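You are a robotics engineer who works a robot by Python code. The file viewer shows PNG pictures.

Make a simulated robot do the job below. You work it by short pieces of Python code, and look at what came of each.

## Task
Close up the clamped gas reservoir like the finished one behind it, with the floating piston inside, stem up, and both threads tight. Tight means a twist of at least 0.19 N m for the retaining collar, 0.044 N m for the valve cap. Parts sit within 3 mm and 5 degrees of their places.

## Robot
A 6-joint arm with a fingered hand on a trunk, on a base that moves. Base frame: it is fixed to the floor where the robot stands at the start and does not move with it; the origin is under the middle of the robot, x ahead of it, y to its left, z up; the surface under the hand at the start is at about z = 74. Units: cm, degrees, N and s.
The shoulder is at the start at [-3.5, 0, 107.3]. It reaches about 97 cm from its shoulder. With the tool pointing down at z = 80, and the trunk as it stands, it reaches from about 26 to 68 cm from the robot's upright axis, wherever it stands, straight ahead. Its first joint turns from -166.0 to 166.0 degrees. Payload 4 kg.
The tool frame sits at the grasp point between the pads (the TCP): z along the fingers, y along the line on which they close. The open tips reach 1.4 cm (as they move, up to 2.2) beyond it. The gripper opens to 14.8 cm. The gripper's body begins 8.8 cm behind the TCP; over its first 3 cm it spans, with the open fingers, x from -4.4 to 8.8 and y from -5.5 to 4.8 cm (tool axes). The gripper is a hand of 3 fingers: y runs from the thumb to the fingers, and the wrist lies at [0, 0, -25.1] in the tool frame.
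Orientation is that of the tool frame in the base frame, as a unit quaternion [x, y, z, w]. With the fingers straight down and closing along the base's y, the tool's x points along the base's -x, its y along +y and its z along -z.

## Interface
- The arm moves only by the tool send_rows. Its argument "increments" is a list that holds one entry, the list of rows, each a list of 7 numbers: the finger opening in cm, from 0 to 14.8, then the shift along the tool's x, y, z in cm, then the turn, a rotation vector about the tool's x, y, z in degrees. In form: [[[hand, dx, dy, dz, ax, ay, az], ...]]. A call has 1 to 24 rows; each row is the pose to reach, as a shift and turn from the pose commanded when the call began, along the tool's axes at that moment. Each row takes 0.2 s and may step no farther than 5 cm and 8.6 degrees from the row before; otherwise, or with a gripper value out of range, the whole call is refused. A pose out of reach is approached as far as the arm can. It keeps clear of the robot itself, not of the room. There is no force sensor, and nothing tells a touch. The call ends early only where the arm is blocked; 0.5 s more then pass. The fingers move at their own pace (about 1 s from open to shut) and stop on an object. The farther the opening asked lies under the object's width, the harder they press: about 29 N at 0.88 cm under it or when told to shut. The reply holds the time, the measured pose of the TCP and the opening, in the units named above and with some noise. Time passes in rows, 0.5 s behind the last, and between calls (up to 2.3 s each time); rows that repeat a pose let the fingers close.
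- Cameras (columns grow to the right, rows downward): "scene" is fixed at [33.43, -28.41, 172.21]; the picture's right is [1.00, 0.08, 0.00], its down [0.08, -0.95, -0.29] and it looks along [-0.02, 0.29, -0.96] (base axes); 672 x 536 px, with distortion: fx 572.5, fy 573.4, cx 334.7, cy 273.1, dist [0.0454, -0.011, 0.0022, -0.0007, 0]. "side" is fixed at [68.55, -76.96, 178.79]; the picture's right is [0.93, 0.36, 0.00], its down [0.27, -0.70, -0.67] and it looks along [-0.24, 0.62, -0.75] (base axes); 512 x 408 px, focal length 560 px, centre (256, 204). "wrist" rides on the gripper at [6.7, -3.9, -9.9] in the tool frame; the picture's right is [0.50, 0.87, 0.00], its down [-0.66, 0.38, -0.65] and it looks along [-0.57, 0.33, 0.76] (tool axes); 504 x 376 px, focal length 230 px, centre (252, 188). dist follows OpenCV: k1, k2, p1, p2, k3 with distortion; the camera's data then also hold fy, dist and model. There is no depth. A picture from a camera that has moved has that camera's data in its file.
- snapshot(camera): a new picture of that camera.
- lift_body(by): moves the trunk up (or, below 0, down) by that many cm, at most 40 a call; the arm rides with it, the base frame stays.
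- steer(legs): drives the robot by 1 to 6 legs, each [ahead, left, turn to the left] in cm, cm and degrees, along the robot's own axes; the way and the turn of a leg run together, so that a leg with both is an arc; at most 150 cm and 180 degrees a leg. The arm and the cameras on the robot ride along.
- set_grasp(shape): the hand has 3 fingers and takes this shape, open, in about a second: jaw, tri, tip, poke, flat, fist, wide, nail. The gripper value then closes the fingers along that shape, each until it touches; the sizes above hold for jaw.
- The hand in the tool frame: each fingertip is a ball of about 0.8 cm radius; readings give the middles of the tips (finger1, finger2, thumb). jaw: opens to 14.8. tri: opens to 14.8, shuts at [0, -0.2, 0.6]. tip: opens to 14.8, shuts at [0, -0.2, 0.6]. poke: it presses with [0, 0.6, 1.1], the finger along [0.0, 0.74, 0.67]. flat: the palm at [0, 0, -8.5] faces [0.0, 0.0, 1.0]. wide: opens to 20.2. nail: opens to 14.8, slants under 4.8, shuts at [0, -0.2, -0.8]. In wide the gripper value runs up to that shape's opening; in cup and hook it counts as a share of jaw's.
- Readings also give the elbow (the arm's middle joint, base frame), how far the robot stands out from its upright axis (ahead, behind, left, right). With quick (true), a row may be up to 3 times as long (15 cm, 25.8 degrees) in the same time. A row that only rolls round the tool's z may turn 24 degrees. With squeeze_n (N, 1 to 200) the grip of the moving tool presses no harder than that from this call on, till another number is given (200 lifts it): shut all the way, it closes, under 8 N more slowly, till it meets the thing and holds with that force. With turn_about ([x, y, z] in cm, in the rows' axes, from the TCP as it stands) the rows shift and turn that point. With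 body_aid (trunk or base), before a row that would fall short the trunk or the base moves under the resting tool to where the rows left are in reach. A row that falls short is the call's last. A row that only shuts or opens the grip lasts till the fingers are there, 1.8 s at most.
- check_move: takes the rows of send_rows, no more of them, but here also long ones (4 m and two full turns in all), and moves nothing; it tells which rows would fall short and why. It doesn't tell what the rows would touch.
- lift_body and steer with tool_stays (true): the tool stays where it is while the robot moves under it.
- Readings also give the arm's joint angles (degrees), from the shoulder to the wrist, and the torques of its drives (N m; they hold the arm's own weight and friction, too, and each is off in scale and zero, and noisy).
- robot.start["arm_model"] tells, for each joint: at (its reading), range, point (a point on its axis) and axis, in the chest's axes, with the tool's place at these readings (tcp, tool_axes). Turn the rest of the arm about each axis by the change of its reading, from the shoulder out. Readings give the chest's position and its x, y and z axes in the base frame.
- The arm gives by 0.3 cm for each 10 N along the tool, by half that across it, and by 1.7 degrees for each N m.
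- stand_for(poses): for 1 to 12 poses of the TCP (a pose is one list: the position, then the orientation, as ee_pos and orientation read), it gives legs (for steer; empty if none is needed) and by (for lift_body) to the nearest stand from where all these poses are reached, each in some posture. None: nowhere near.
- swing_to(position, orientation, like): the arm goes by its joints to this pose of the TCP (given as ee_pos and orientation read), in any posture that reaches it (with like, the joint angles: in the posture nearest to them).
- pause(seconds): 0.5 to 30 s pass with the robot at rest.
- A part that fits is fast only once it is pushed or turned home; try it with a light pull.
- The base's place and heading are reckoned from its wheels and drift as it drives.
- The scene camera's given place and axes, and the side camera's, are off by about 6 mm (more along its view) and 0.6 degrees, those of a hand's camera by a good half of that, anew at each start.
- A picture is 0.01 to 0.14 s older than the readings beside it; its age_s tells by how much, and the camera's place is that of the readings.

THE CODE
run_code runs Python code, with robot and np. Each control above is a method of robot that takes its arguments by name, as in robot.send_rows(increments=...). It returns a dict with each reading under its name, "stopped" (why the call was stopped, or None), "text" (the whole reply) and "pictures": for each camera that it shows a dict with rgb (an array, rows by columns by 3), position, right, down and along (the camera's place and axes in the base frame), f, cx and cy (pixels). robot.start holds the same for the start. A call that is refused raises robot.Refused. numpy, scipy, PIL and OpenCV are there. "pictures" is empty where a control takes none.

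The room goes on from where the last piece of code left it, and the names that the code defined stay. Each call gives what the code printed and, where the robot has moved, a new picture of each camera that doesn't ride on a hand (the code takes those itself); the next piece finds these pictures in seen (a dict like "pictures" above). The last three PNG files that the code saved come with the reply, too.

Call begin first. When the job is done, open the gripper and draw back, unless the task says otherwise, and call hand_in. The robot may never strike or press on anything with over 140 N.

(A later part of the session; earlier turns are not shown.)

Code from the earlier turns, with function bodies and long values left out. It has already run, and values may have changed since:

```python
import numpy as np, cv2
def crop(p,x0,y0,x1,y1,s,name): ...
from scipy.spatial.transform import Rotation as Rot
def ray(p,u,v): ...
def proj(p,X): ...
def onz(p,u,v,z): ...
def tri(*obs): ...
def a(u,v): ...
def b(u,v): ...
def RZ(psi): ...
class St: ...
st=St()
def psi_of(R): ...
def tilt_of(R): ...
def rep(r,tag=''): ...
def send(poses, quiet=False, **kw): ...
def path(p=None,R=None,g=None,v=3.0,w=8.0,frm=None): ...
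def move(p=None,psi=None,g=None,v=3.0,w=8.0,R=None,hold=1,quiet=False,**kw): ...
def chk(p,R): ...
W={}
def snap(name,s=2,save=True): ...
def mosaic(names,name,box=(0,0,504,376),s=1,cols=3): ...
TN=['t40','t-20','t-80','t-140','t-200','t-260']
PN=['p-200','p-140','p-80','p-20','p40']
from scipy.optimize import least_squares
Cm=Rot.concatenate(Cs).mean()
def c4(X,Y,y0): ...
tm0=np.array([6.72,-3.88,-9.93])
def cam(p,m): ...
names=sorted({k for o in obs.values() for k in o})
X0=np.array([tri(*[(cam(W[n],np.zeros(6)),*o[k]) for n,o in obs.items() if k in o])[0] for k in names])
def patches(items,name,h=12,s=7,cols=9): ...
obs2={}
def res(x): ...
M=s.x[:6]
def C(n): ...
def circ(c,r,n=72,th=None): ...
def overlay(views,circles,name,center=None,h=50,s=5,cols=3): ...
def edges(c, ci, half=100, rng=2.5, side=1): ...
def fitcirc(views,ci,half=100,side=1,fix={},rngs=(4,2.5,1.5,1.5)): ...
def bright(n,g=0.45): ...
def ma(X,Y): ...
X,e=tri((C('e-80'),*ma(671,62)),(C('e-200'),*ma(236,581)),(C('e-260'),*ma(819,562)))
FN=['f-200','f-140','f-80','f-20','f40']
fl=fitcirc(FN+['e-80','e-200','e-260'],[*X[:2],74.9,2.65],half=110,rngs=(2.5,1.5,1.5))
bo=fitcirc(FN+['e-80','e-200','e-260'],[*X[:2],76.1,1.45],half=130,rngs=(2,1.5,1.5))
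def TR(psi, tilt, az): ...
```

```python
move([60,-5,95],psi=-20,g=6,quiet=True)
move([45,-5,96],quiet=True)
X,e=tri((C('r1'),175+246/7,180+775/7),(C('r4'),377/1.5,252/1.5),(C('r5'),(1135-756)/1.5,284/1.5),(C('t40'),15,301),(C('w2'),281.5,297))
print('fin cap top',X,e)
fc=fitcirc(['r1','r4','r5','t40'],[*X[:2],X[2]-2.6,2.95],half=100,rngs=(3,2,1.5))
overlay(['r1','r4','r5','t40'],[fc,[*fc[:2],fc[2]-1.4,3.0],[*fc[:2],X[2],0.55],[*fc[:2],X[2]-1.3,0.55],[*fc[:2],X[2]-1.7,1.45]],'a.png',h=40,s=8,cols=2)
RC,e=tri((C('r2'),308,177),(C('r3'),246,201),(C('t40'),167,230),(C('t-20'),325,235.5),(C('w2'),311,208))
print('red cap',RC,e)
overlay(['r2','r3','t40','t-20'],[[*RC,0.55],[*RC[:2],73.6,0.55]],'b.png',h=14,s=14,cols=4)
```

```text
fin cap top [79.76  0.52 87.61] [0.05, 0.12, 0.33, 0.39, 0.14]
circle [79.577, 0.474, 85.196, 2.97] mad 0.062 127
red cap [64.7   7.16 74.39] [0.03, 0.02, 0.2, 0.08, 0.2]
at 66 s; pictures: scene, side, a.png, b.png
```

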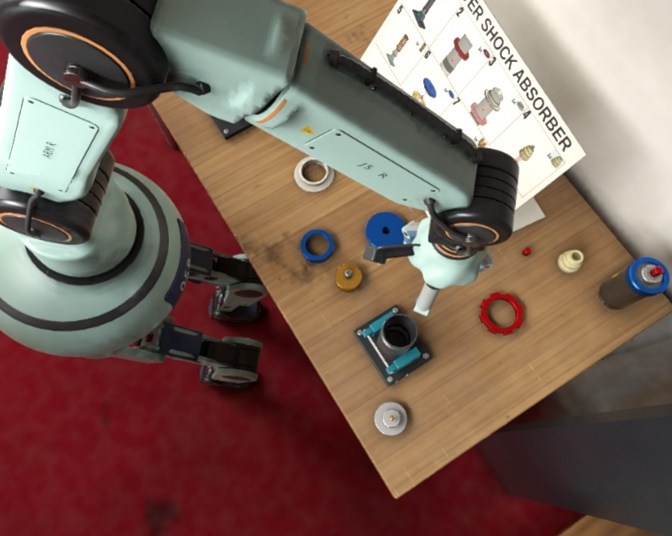

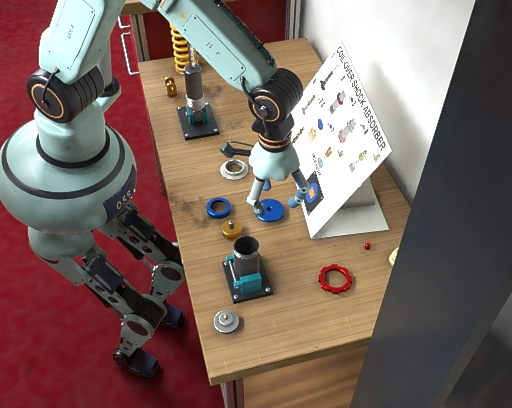

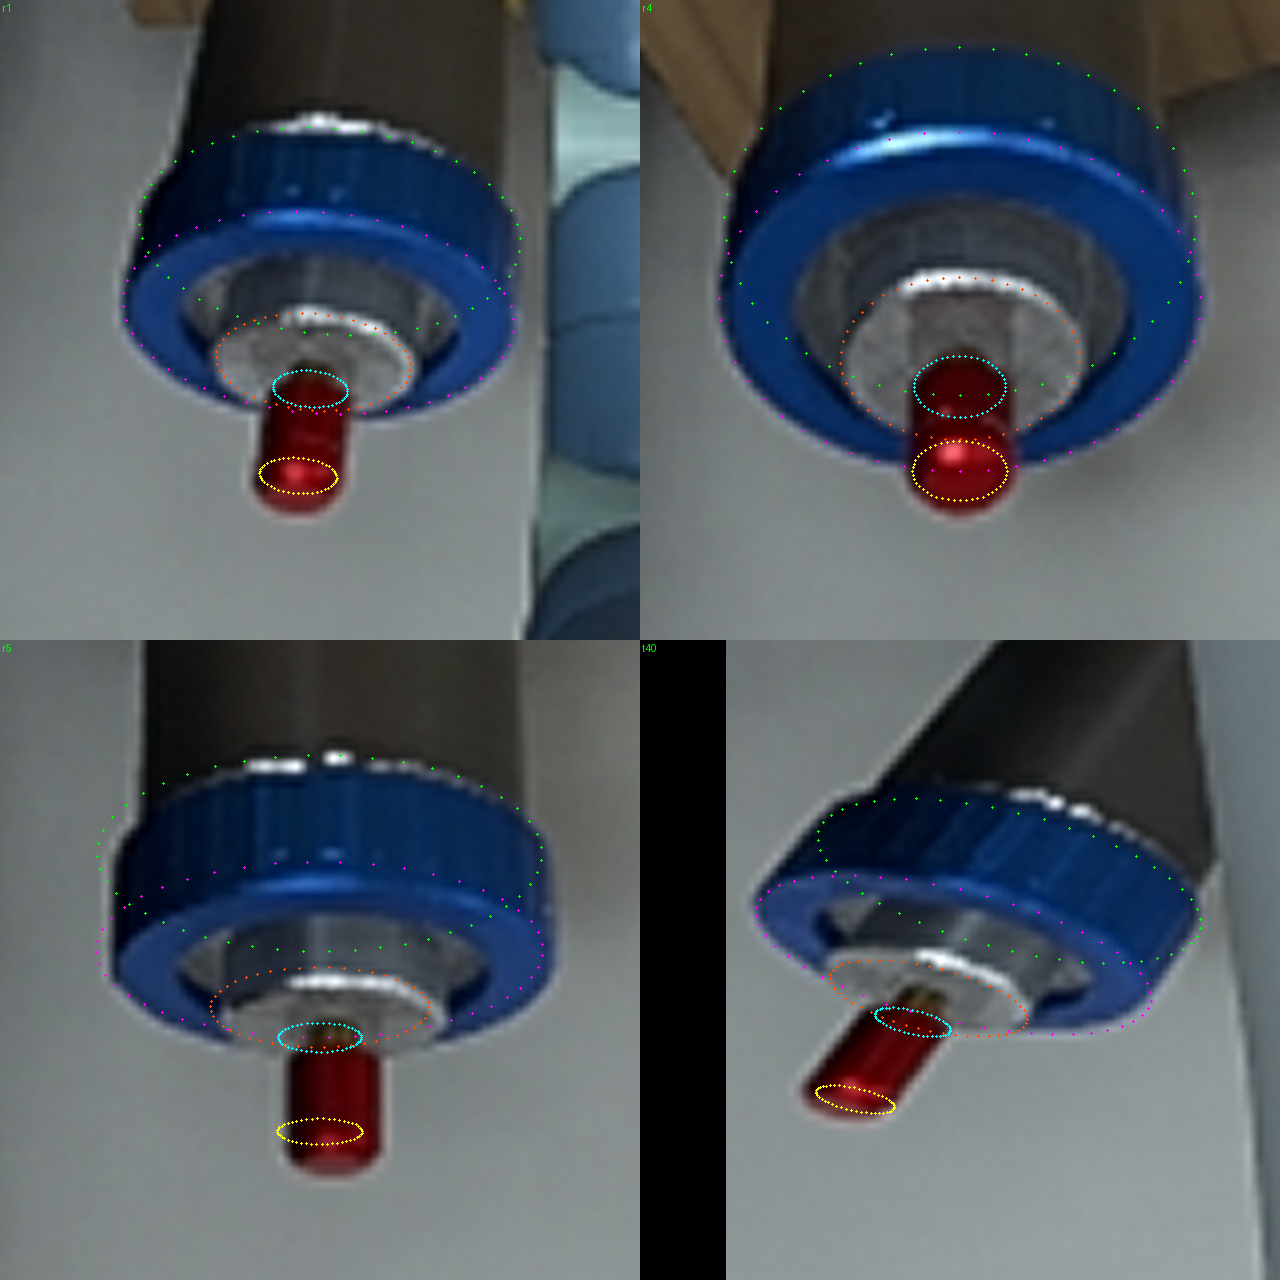

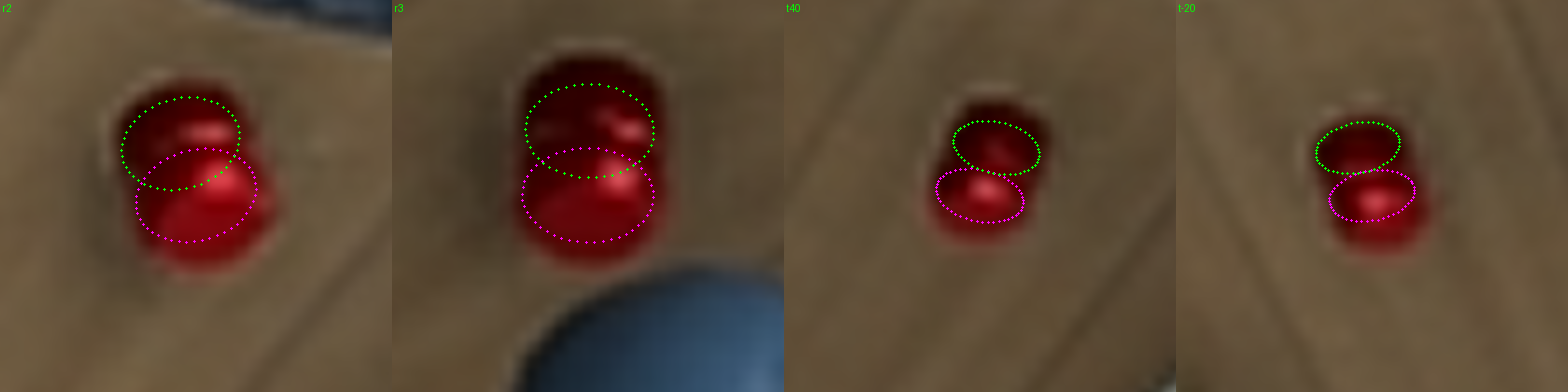

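```python
move([52,-11,96],psi=-100,g=1.5,quiet=True)
move([53,-12,80],g=1.5,hold=3,quiet=True)
move([53,-12,76.2],v=1,hold=2,quiet=True)
snap('z0')
def probe(z0,z1,step=0.1,thr=0.12,base=None,show=True,hold=0):
    errs=[];z=z0
    while z>=z1-1e-6:
        r=move([st.p[0],st.p[1],z],hold=hold,quiet=True)
        e=np.array(r['ee_pos'])-st.p; errs.append(e[2])
        if show: print('z %.2f'%z,'err',e,'tq',r['joint torques'],'g',r['grip_width'],'tipz',[t[2] for t in r['fingertips']])
        b=base if base is not None else np.mean(errs[:3])
        if len(errs)>3 and e[2]-b>thr: print('contact at cmd z',z,'meas',r['ee_pos'][2]); return z
        z-=step
probe(76.0,74.7)
snap('z1')
move([53,-12,78],v=1)
print(st.last['fingertips'])
```

```text
z 76.00 err [-0.11  0.08  0.  ] tq [0.85, -23.24, -0.62, -5.74, 0.02, 0.01, -0.08] g 1.34 tipz [0.63, 0.65, 0.58]
z 75.90 err [-0.01  0.06  0.09] tq [0.71, -23.29, -0.74, -5.79, -0.01, 0.01, -0.08] g 1.34 tipz [0.63, 0.65, 0.58]
z 75.80 err [-0.06  0.06  0.09] tq [0.72, -23.3, -0.83, -5.75, 0.03, 0.02, -0.08] g 1.34 tipz [0.63, 0.65, 0.58]
z 75.70 err [-0.05  0.21  0.05] tq [0.75, -23.62, -0.53, -5.66, 0.03, 0.03, -0.07] g 1.34 tipz [0.63, 0.65, 0.58]
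z 75.60 err [-0.09  0.05 -0.  ] tq [0.75, -23.44, -0.67, -5.59, 0.03, 0.01, -0.08] g 1.34 tipz [0.63, 0.65, 0.58]
z 75.50 err [-0.11  0.15  0.02] tq [0.69, -23.84, -0.63, -5.64, 0.03, 0.08, -0.07] g 1.34 tipz [0.63, 0.65, 0.58]
z 75.40 err [-0.1   0.15  0.09] tq [0.55, -21.98, -0.68, -5.14, 0.0, 0.04, -0.05] g 1.49 tipz [0.63, 0.58, 0.58]
z 75.30 err [-0.1   0.14  0.17] tq [0.69, -21.24, -0.76, -4.95, 0.09, 0.08, -0.11] g 1.57 tipz [0.63, 0.58, 0.53]
z 75.20 err [-0.1   0.04  0.23] tq [0.58, -20.02, -0.67, -4.64, 0.13, -0.13, -0.1] g 1.59 tipz [0.63, 0.58, 0.53]
contact at cmd z 75.20000000000005 meas 75.43
 t 76.7 pos [53.01, -11.85, 78.0] err [0.01 0.15 0.  ] psi -99.9 rerr [-0.01 -0.16  0.1 ] g 1.6 
[[1.41, 0.77, 0.63], [-1.38, 0.75, 0.6], [0.02, -1.63, 0.53]]
at 77 s; pictures: scene, side, z0.png, z1.png
```

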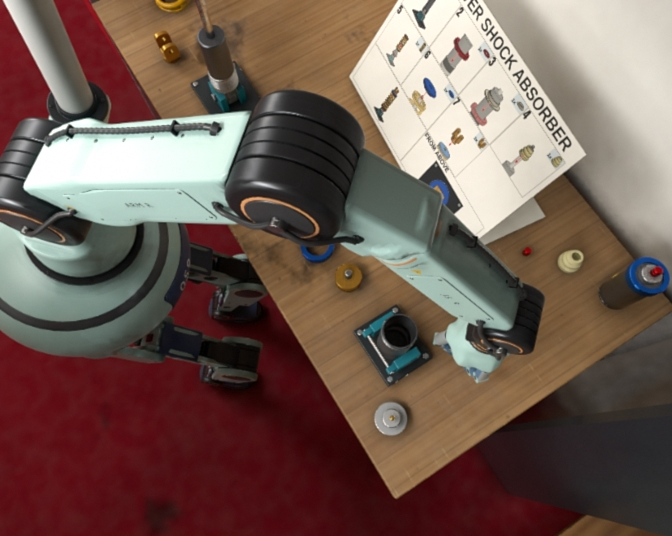

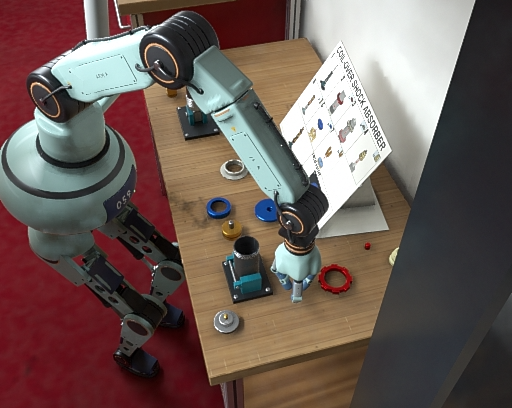

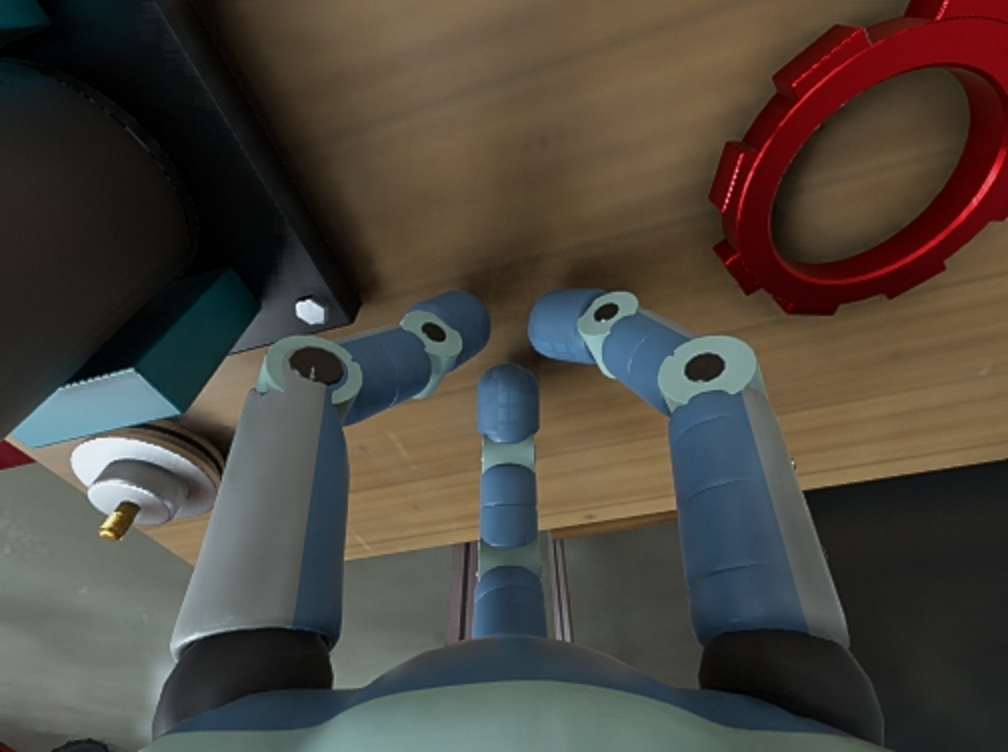

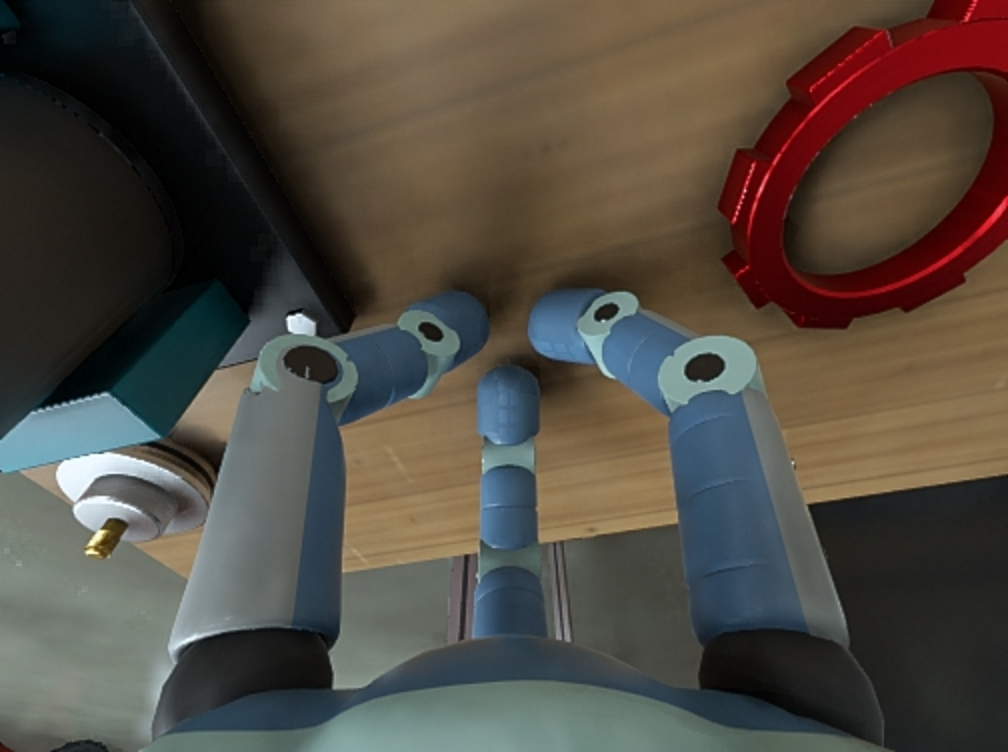

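```python
Xc,e=tri((C('t-20'),29,62),(C('t-80'),160,208),(C('t-140'),306,219),(C('e-140'),238,214),(C('e-200'),345,185),(C('e-260'),413,55));print('corner',Xc,e)
M[2]=-0.42
TUBE=np.array([41.495,-11.087,86.15])
def goto(p,psi=None,R=None,g=None,v=3,n=2,**kw):
    p=np.array(p,float)
    r=move(p-st.off,psi=psi,R=R,g=g,v=v,hold=2,quiet=True,**kw)
    for i in range(n):
        e=np.array(r['ee_pos'])-p
        if np.abs(e).max()<0.05: break
        r=move(st.p-0.8*e,hold=1,quiet=True)
    st.off=st.p*0+(np.array(r['ee_pos'])-st.p)*0.7+st.off*0.3
    print('goto',p,'meas',r['ee_pos'],'cmd',st.p,'g',r['grip_width'],'tq',r['joint torques'])
    return r
st.off=np.array([-0.04,0.08,0.03])
move([53,-12,93],quiet=True)
move([33.32,-0.02,93],psi=-140,g=3,quiet=True)
goto([33.32,-0.02,81.5])
p=snap('g0',save=False)
overlay(['g0'],[[33.32,-0.02,76.1,2.34],[33.32,-0.02,78.13,0.55]],'a.png',h=70,s=6,cols=1)
```

```text
corner [ 42.68 -35.29  73.1 ] [0.51, 0.94, 0.04, 0.15, 0.12, 0.18]
goto [33.32 -0.02 81.5 ] meas [33.38, 0.1, 81.51] cmd [33.37 -0.08 81.53] g 3.02 tq [0.44, -14.96, -0.63, -3.62, 0.11, 0.01, -0.12]
at 83 s; pictures: scene, side, a.png
```

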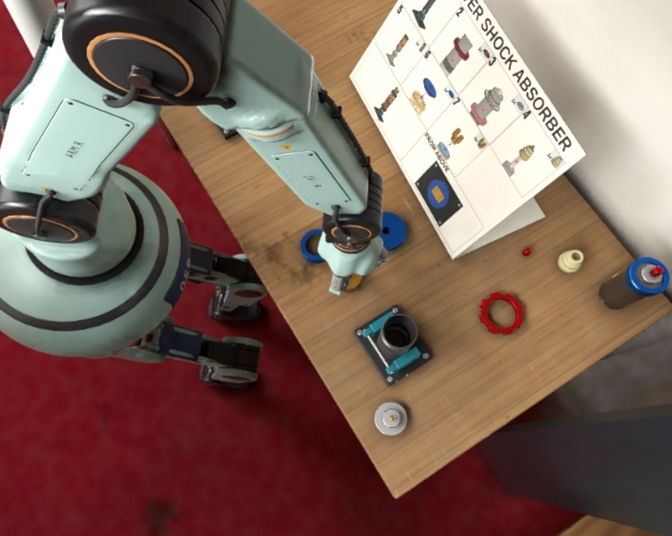

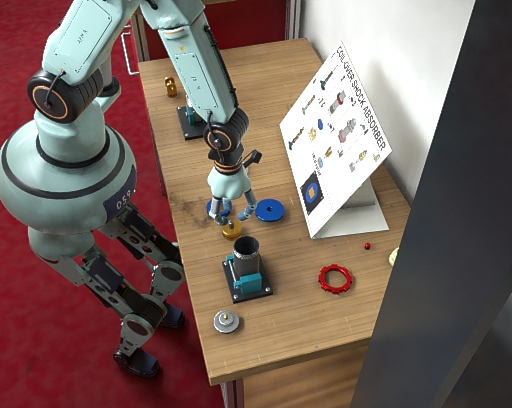

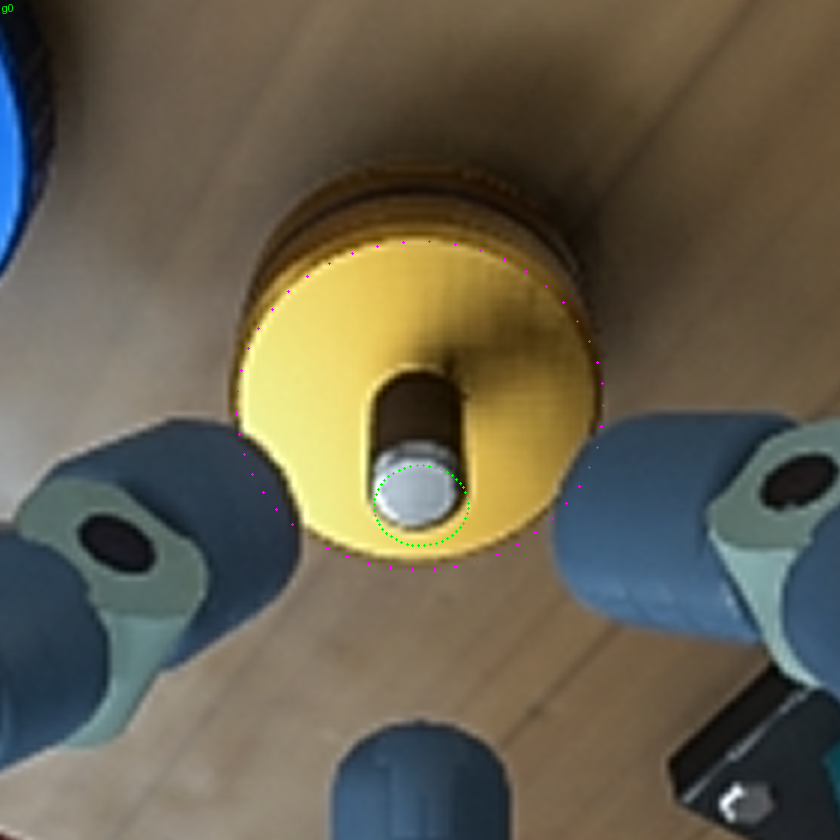

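```python
def cam(p,m):
    Rc=(p['cR']*Cm*Rot.from_rotvec(np.radians(m[3:6]))).as_matrix()
    return dict(position=p[POS]+p['cR'].apply(tm0+m[:3]),right=Rc[:,0],down=Rc[:,1],along=Rc[:,2],f=230.3,cx=252,cy=188,rgb=p['rgb'])
def res2(x):
    m=np.r_[x[:2],-0.42,x[3:6]];X=x[6:].reshape(-1,3);r=[]
    for j,(n,o) in enumerate(obs2.items()):
        if n in('w1','w2'): continue
        c=cam(W[n],m)
        for k,uv in o.items(): r+=list((proj(c,X[names.index(k)])[0]-uv))
    return np.array(r)
for POS in('ee','cp'):
    s=least_squares(res2,np.r_[M,X0.ravel()]); print(POS,s.x[:6],np.sqrt(np.mean(s.fun**2)))
    print(dict(zip(names,np.round(s.x[6:].reshape(-1,3),2).tolist())))
M=np.r_[s.x[:2],-0.42,s.x[3:6]]
tin=fitcirc(TN,[41.49,-11.12,86.15,2.47],rngs=(1.2,1,1),half=60,side=-1,fix={2:86.15})
tout=fitcirc(TN,[41.49,-11.12,86.15,2.65],rngs=(1.2,1,1),half=70,fix={2:86.15})
pis=fitcirc(PN,[33.28,-0.05,76.1,2.34],half=85,rngs=(1.5,1,1))
overlay(['g0'],[pis,[*pis[:2],78.1,0.55]],'a.png',h=70,s=6,cols=1)
```

```text
ee [    0.73    -0.58 -2573.11    -0.09     0.01     0.15] 0.32303310553791015
{'A': [41.26, -16.93, 75.27], 'B': [47.08, -12.69, 75.23], 'C': [41.71, -5.23, 75.27], 'D': [35.86, -9.5, 75.21], 'disc': [39.53, 9.22, 75.31], 'stem': [33.32, -0.01, 78.15], 'valve': [49.09, -23.78, 77.67]}
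cp [    0.75    -0.5  -1169.87     0.01    -0.1      0.03] 0.3964481997520218
{'A': [41.24, -16.99, 75.21], 'B': [47.08, -12.74, 75.16], 'C': [41.69, -5.28, 75.26], 'D': [35.83, -9.54, 75.14], 'disc': [39.49, 9.23, 75.21], 'stem': [33.28, -0.03, 78.07], 'valve': [49.11, -23.83, 77.63]}
circle [41.477, -11.136, 86.15, 2.475] mad 0.022 119
circle [41.511, -11.131, 86.15, 2.605] mad 0.025 98
circle [33.279, -0.027, 76.099, 2.293] mad 0.021 146
at 83 s; pictures: a.png
```

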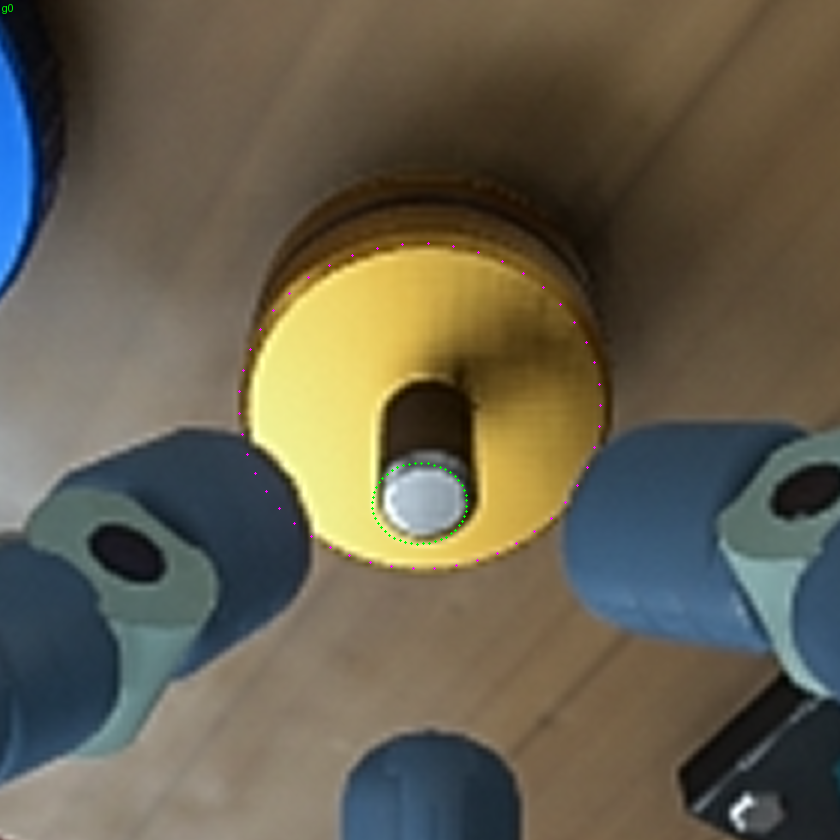

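```python
TUBE=np.array([41.49,-11.13,86.12])
move([33.29,-0.03,78.1],v=1,hold=2,g=3)
snap('g1',save=False)
r=move(g=0,hold=5,squeeze_n=15); print(r['fingertips'])
snap('g2',save=False)
r=move([33.29,-0.03,81],v=0.6,hold=2); print(r['fingertips'])
snap('g3',save=False)
mosaic(['g1','g2','g3'],'a.png',(182,90,322,240),3.6)
```

```text
t 84.3 pos [33.28, 0.1, 78.04] err [-0.01  0.13 -0.06] psi -140.1 rerr [-0.07 -0.15 -0.12] g 3.02 
 t 86.9 pos [33.31, 0.05, 78.07] err [ 0.02  0.08 -0.03] psi -140.1 rerr [-0.07 -0.15 -0.12] g 0.78 
[[0.98, 0.57, 0.47], [-1.0, 0.68, 0.56], [0.01, -0.94, 0.56]]
 t 88.4 pos [33.37, 0.06, 81.1] err [0.08 0.09 0.1 ] psi -140.1 rerr [-0.07 -0.15 -0.12] g 0.72 
[[0.98, 0.57, 0.47], [-1.0, 0.68, 0.56], [0.08, -1.04, 0.47]]
at 88 s; pictures: scene, side, a.png
```

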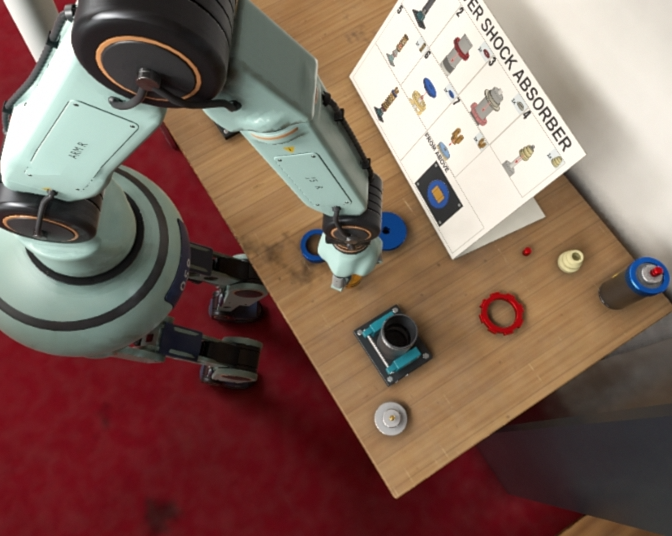

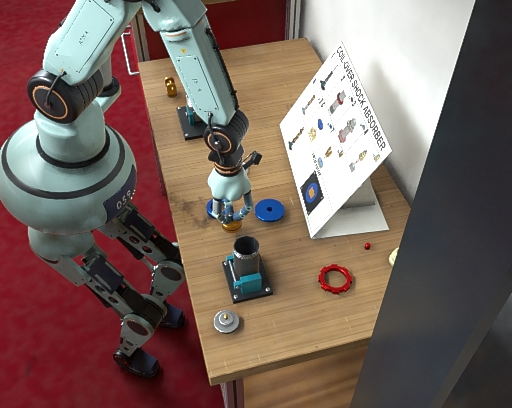

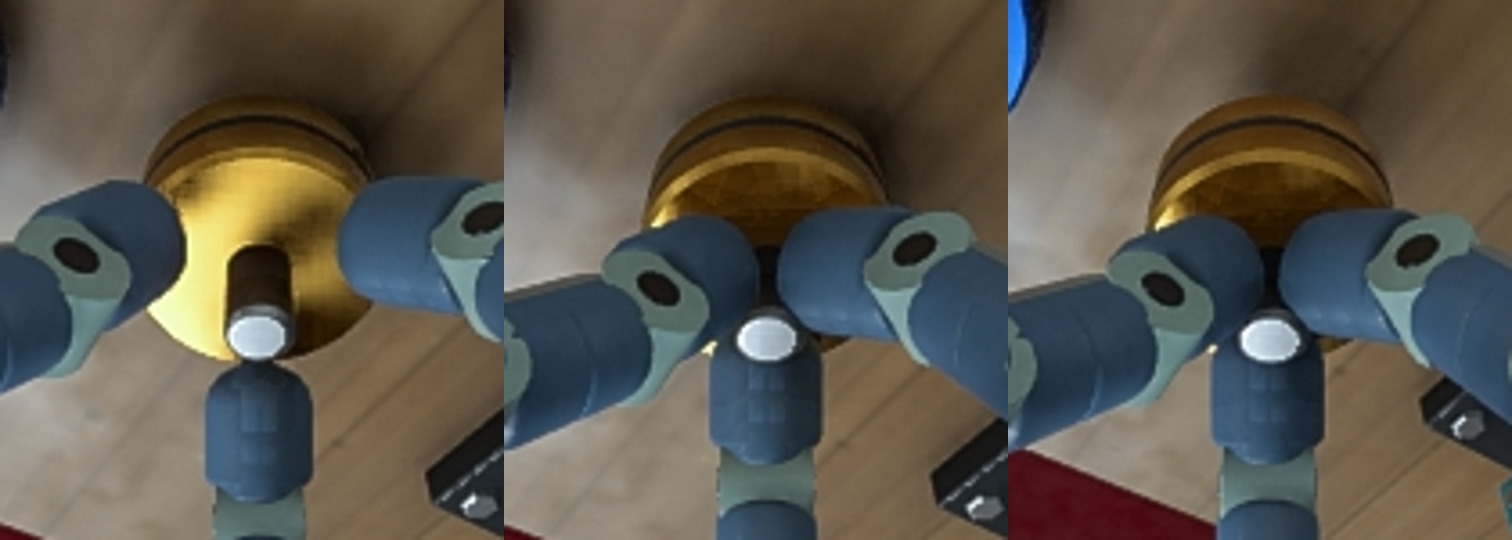

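```python
move([33.29,-0.03,93],v=2,quiet=True)
move([*TUBE[:2],93],v=2,quiet=True)
r=move([*TUBE[:2],90.8],v=0.7,hold=3); print(r['joint torques'])
p=snap('g4',save=False)
z=st.p[2]
pb=[*st.p[:2],z-4.05,2.3]; pt=[*st.p[:2],z-2.0,2.3]
overlay(['g4'],[[*TUBE,2.64],[*TUBE,2.47],pb,pt,[*st.p[:2],z,0.55]],'a.png',center=[*st.p[:2],z-3],h=65,s=8,cols=1)
crop(p,187,75,317,205,8,'b.png')
```

```text
t 93.4 pos [41.58, -10.92, 90.92] err [0.09 0.21 0.12] psi -140.1 rerr [-0.07 -0.15 -0.12] g 0.76 
[0.55, -16.62, -0.76, -5.78, 0.04, -0.03, -0.08]
at 93 s; pictures: scene, side, a.png, b.png
```

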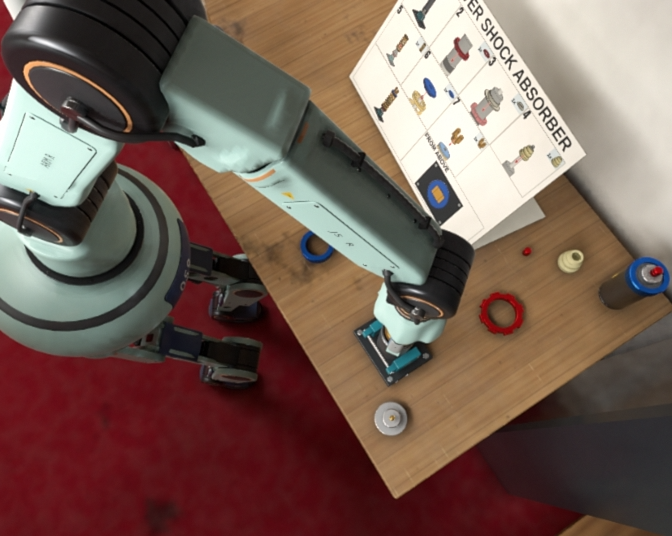

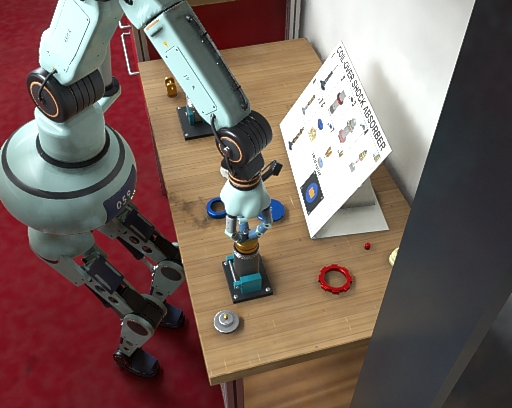

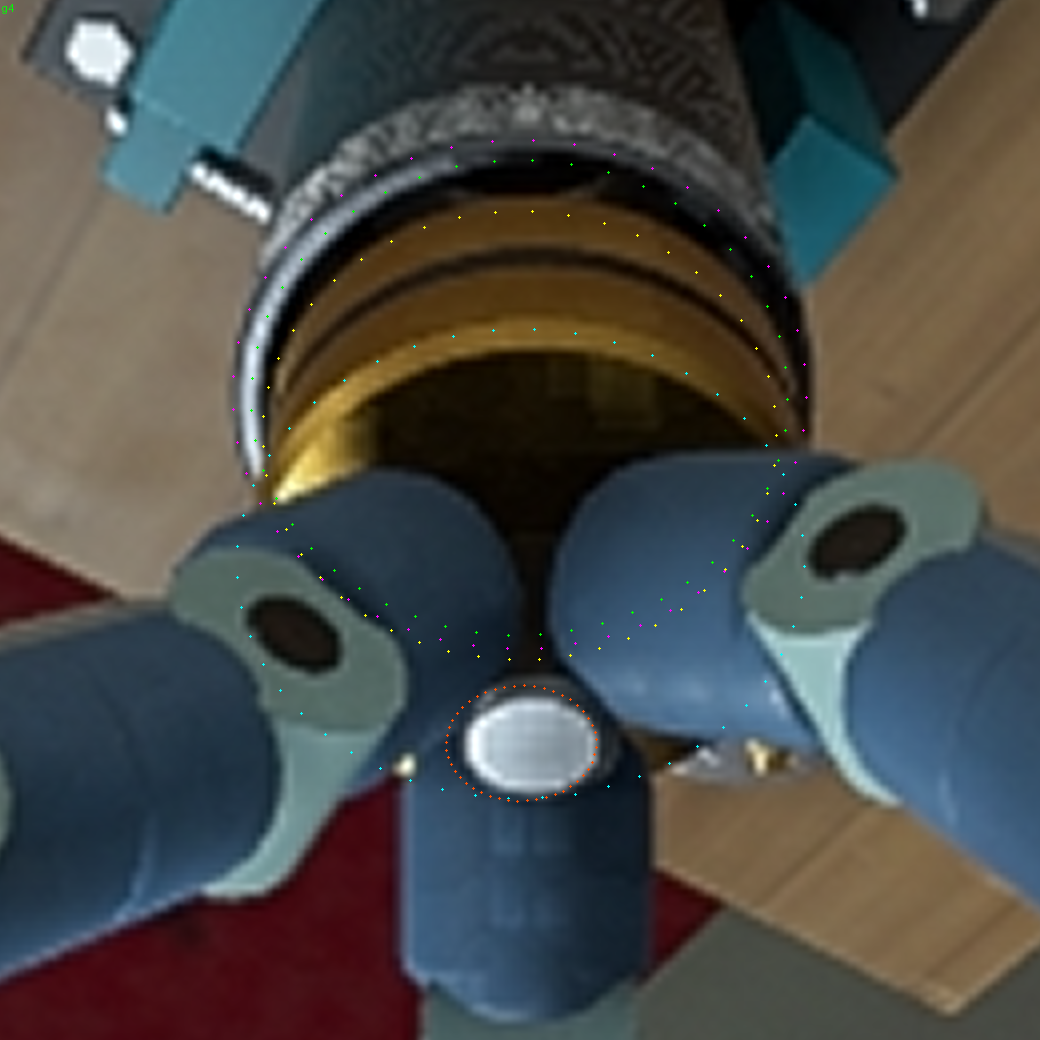

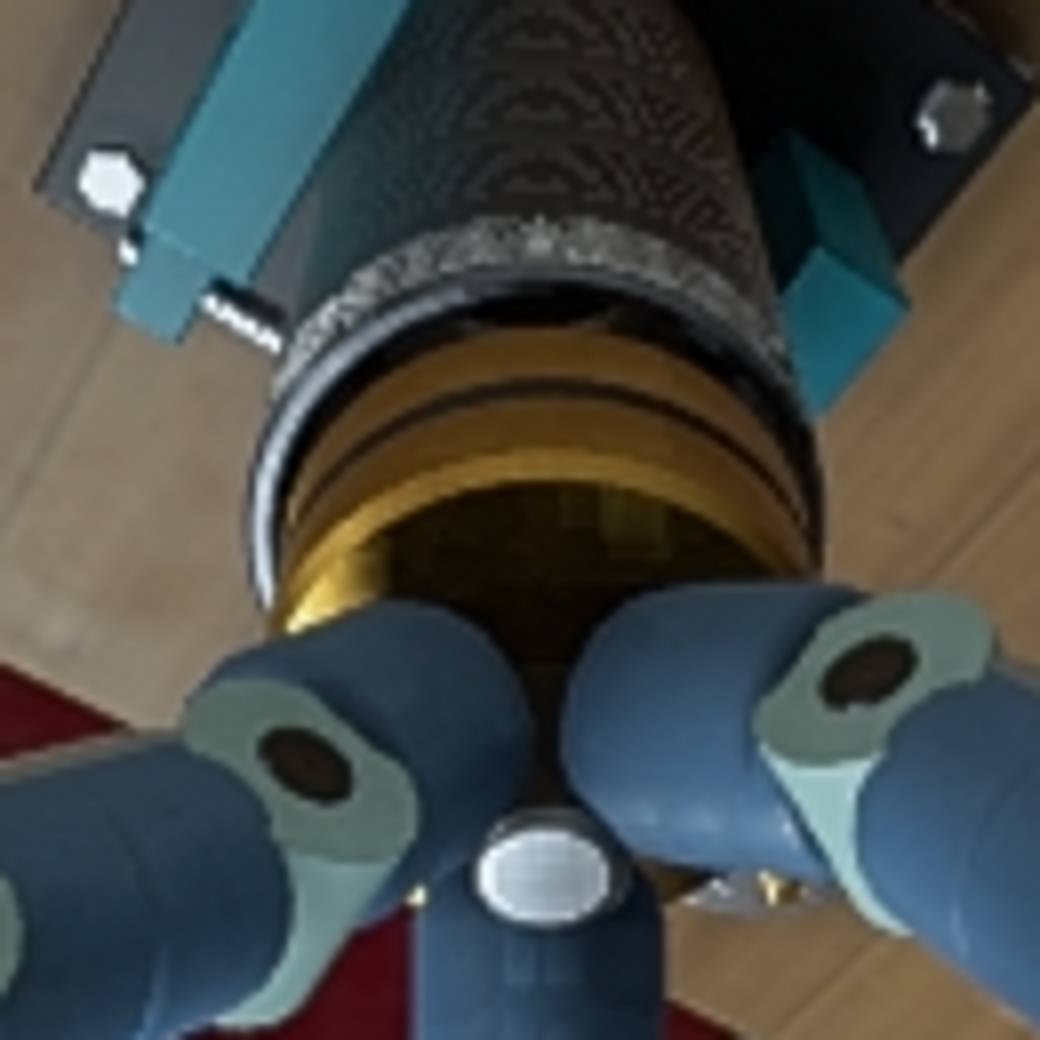

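```python
c=C('g4'); d=-0.05*c['right']; d[2]=0
move(st.p+d,quiet=True)
def down(zs,thr=1.6,show=True):
    tq=[]
    for z in zs:
        r=move([st.p[0],st.p[1],z],hold=0,v=0.4,quiet=True)
        t=r['joint torques']; tq.append(t[1])
        if show: print('z %.2f'%z,'err',np.array(r['ee_pos'])-st.p,'tq',t,'g',r['grip_width'])
        if len(tq)>2 and tq[-1]-np.median(tq[:-1][-5:])>thr:
            print('contact'); return z
down([90.7,90.5,90.35,90.2,90.05,89.9,89.7,89.5,89.2,88.9,88.6,88.3,88.0])
snap('g5',save=False); crop(W['g5'],162,75,342,255,5,'a.png')
```

```text
z 90.70 err [0.21 0.08 0.03] tq [0.47, -17.18, -0.72, -6.23, -0.01, 0.01, -0.05] g 0.77
z 90.50 err [ 0.1   0.11 -0.01] tq [0.25, -16.83, -0.68, -6.26, -0.02, 0.11, -0.05] g 0.77
z 90.35 err [0.09 0.16 0.1 ] tq [0.49, -17.37, -0.71, -5.85, 0.04, 0.0, -0.1] g 0.77
z 90.20 err [-0.06  0.14  0.12] tq [0.73, -17.43, -0.73, -5.83, 0.02, 0.07, -0.08] g 0.76
z 90.05 err [0.15 0.18 0.18] tq [0.48, -17.53, -0.65, -5.81, 0.05, -0.07, -0.09] g 0.73
z 89.90 err [-0.02  0.02  0.07] tq [0.43, -17.39, -0.86, -5.85, 0.05, -0.07, -0.09] g 0.73
z 89.70 err [0.05 0.01 0.1 ] tq [0.79, -17.37, -0.54, -5.89, 0.05, -0.08, -0.09] g 0.73
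z 89.50 err [-0.06  0.05 -0.05] tq [0.73, -17.44, -0.78, -5.83, 0.05, -0.07, -0.09] g 0.73
z 89.20 err [-0.03  0.18  0.05] tq [0.75, -16.9, -0.89, -6.0, 0.05, -0.07, -0.08] g 0.74
z 88.90 err [ 0.03  0.14 -0.08] tq [0.75, -18.07, -0.7, -5.67, 0.02, 0.01, -0.04] g 0.72
z 88.60 err [0.15 0.01 0.07] tq [0.65, -17.7, -0.74, -5.6, 0.03, -0.05, -0.08] g 0.79
z 88.30 err [0.05 0.14 0.07] tq [0.56, -17.24, -0.58, -5.77, 0.02, -0.07, -0.07] g 0.79
z 88.00 err [0.05 0.12 0.06] tq [0.67, -17.41, -0.69, -5.67, 0.02, -0.01, -0.07] g 0.74
at 101 s; pictures: scene, side, a.png
```

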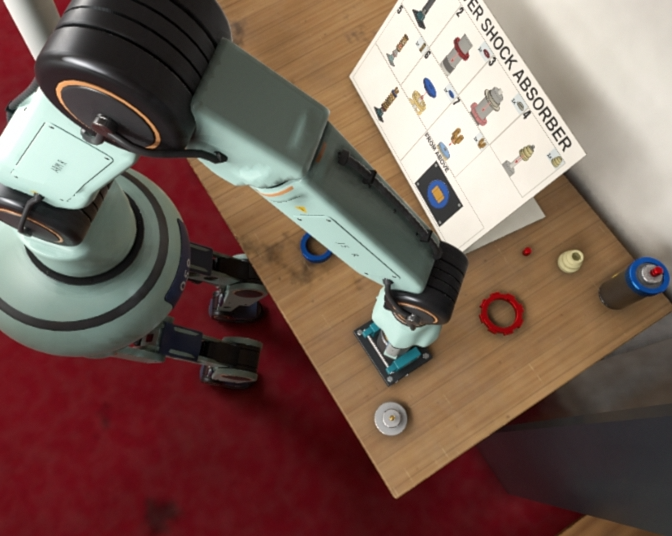

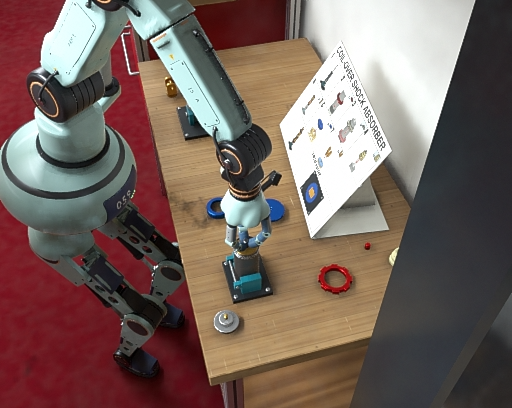

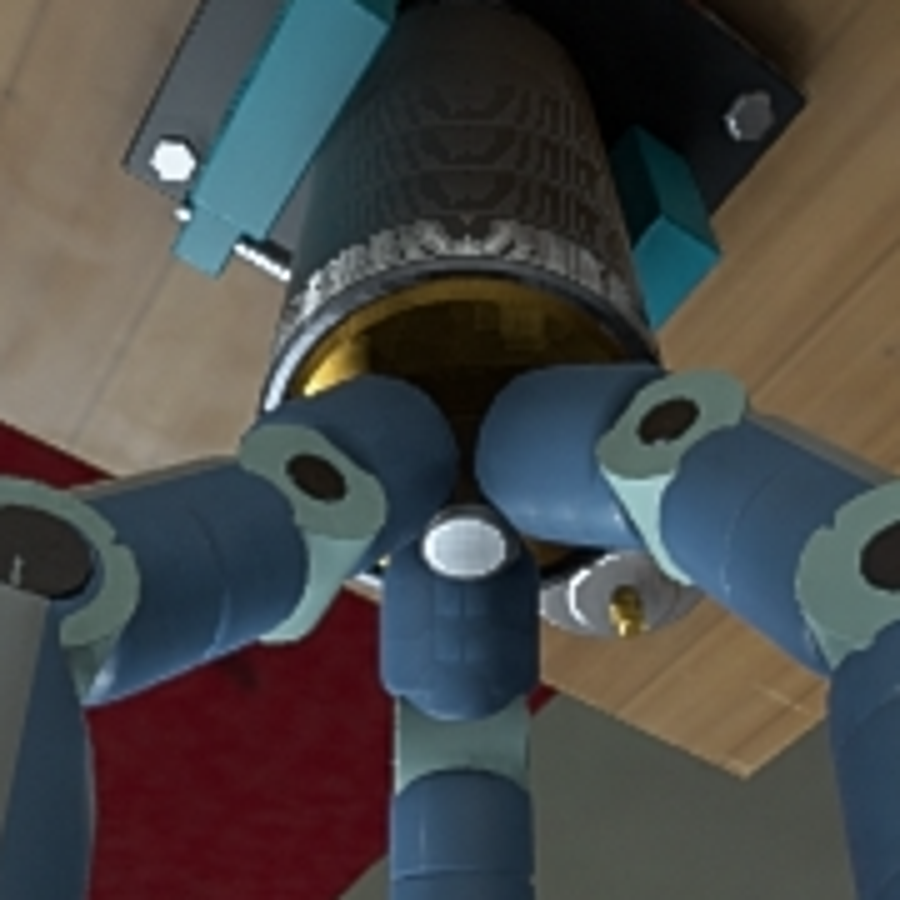

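```python
zc=down([87.9,87.75,87.6,87.45,87.3,87.15,87.0,86.85,86.7],thr=1.3)
snap('g6',save=False); crop(W['g6'],162,75,342,255,5,'a.png')
```

```text
z 87.90 err [0.11 0.11 0.13] tq [0.77, -17.77, -0.64, -5.84, 0.0, -0.01, -0.09] g 0.75
z 87.75 err [0.04 0.16 0.05] tq [0.59, -17.79, -0.73, -5.86, -0.02, 0.0, -0.1] g 0.75
z 87.60 err [-0.05  0.1   0.07] tq [0.74, -17.34, -0.77, -5.52, 0.01, -0.14, -0.09] g 0.72
z 87.45 err [0.08 0.02 0.08] tq [0.91, -18.07, -0.76, -5.48, 0.02, -0.08, -0.08] g 0.67
z 87.30 err [-0.04  0.1   0.08] tq [0.68, -17.79, -0.68, -5.67, 0.03, -0.01, -0.1] g 0.68
z 87.15 err [-0.01  0.12  0.08] tq [0.66, -18.03, -0.74, -5.59, 0.02, 0.04, -0.09] g 0.69
z 87.00 err [-0.04  0.04 -0.08] tq [0.91, -17.87, -0.75, -5.32, 0.03, -0.01, -0.08] g 0.69
z 86.85 err [-0.07  0.15  0.07] tq [1.43, -17.88, -0.69, -5.6, -0.22, -0.16, -0.14] g 0.72
z 86.70 err [0.01 0.08 0.19] tq [0.87, -16.92, -0.83, -4.81, -0.21, 0.02, -0.07] g 0.74
at 108 s; pictures: scene, side, a.png
```

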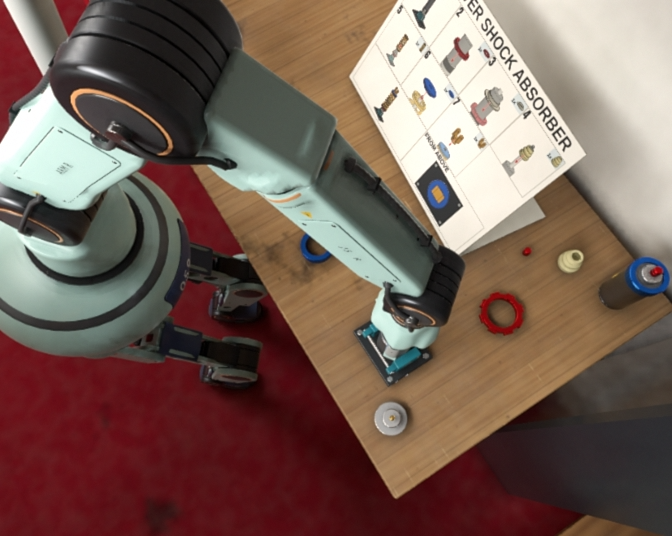

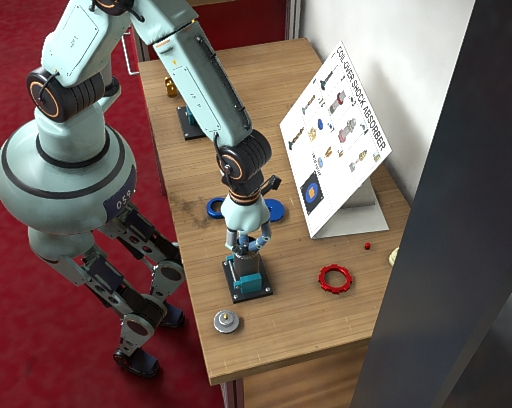

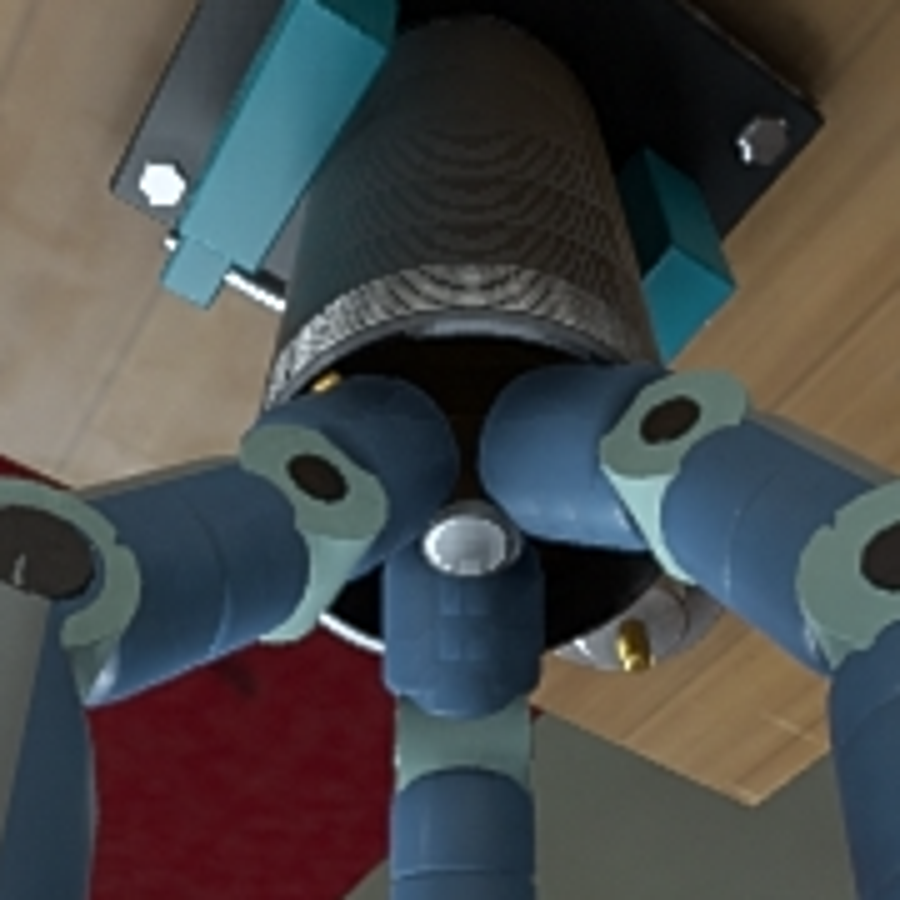

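```python
move([st.p[0],st.p[1],87.25],quiet=True)
move(g=1.6,hold=4)
snap('g7',save=False)
move([st.p[0],st.p[1],91],v=1,quiet=True)
move([*TUBE[:2],93],g=9,hold=3,quiet=True)
IN=[]
for psi in (-140,-80,-20,-200):
    move(psi=psi,w=15,hold=3,quiet=True); snap('i%d'%psi,save=False); IN.append('i%d'%psi)
overlay([bright(n,0.5) for n in IN],[[*TUBE,2.47],[*TUBE[:2],82.45,2.35],[*TUBE[:2],84.5,0.55]],'a.png',h=40,s=7,cols=2)
```

```text
t 110.3 pos [41.32, -10.85, 87.3] err [-0.12  0.26  0.05] psi -140.1 rerr [-0.07 -0.15 -0.12] g 1.59
at 119 s; pictures: scene, side, a.png
```

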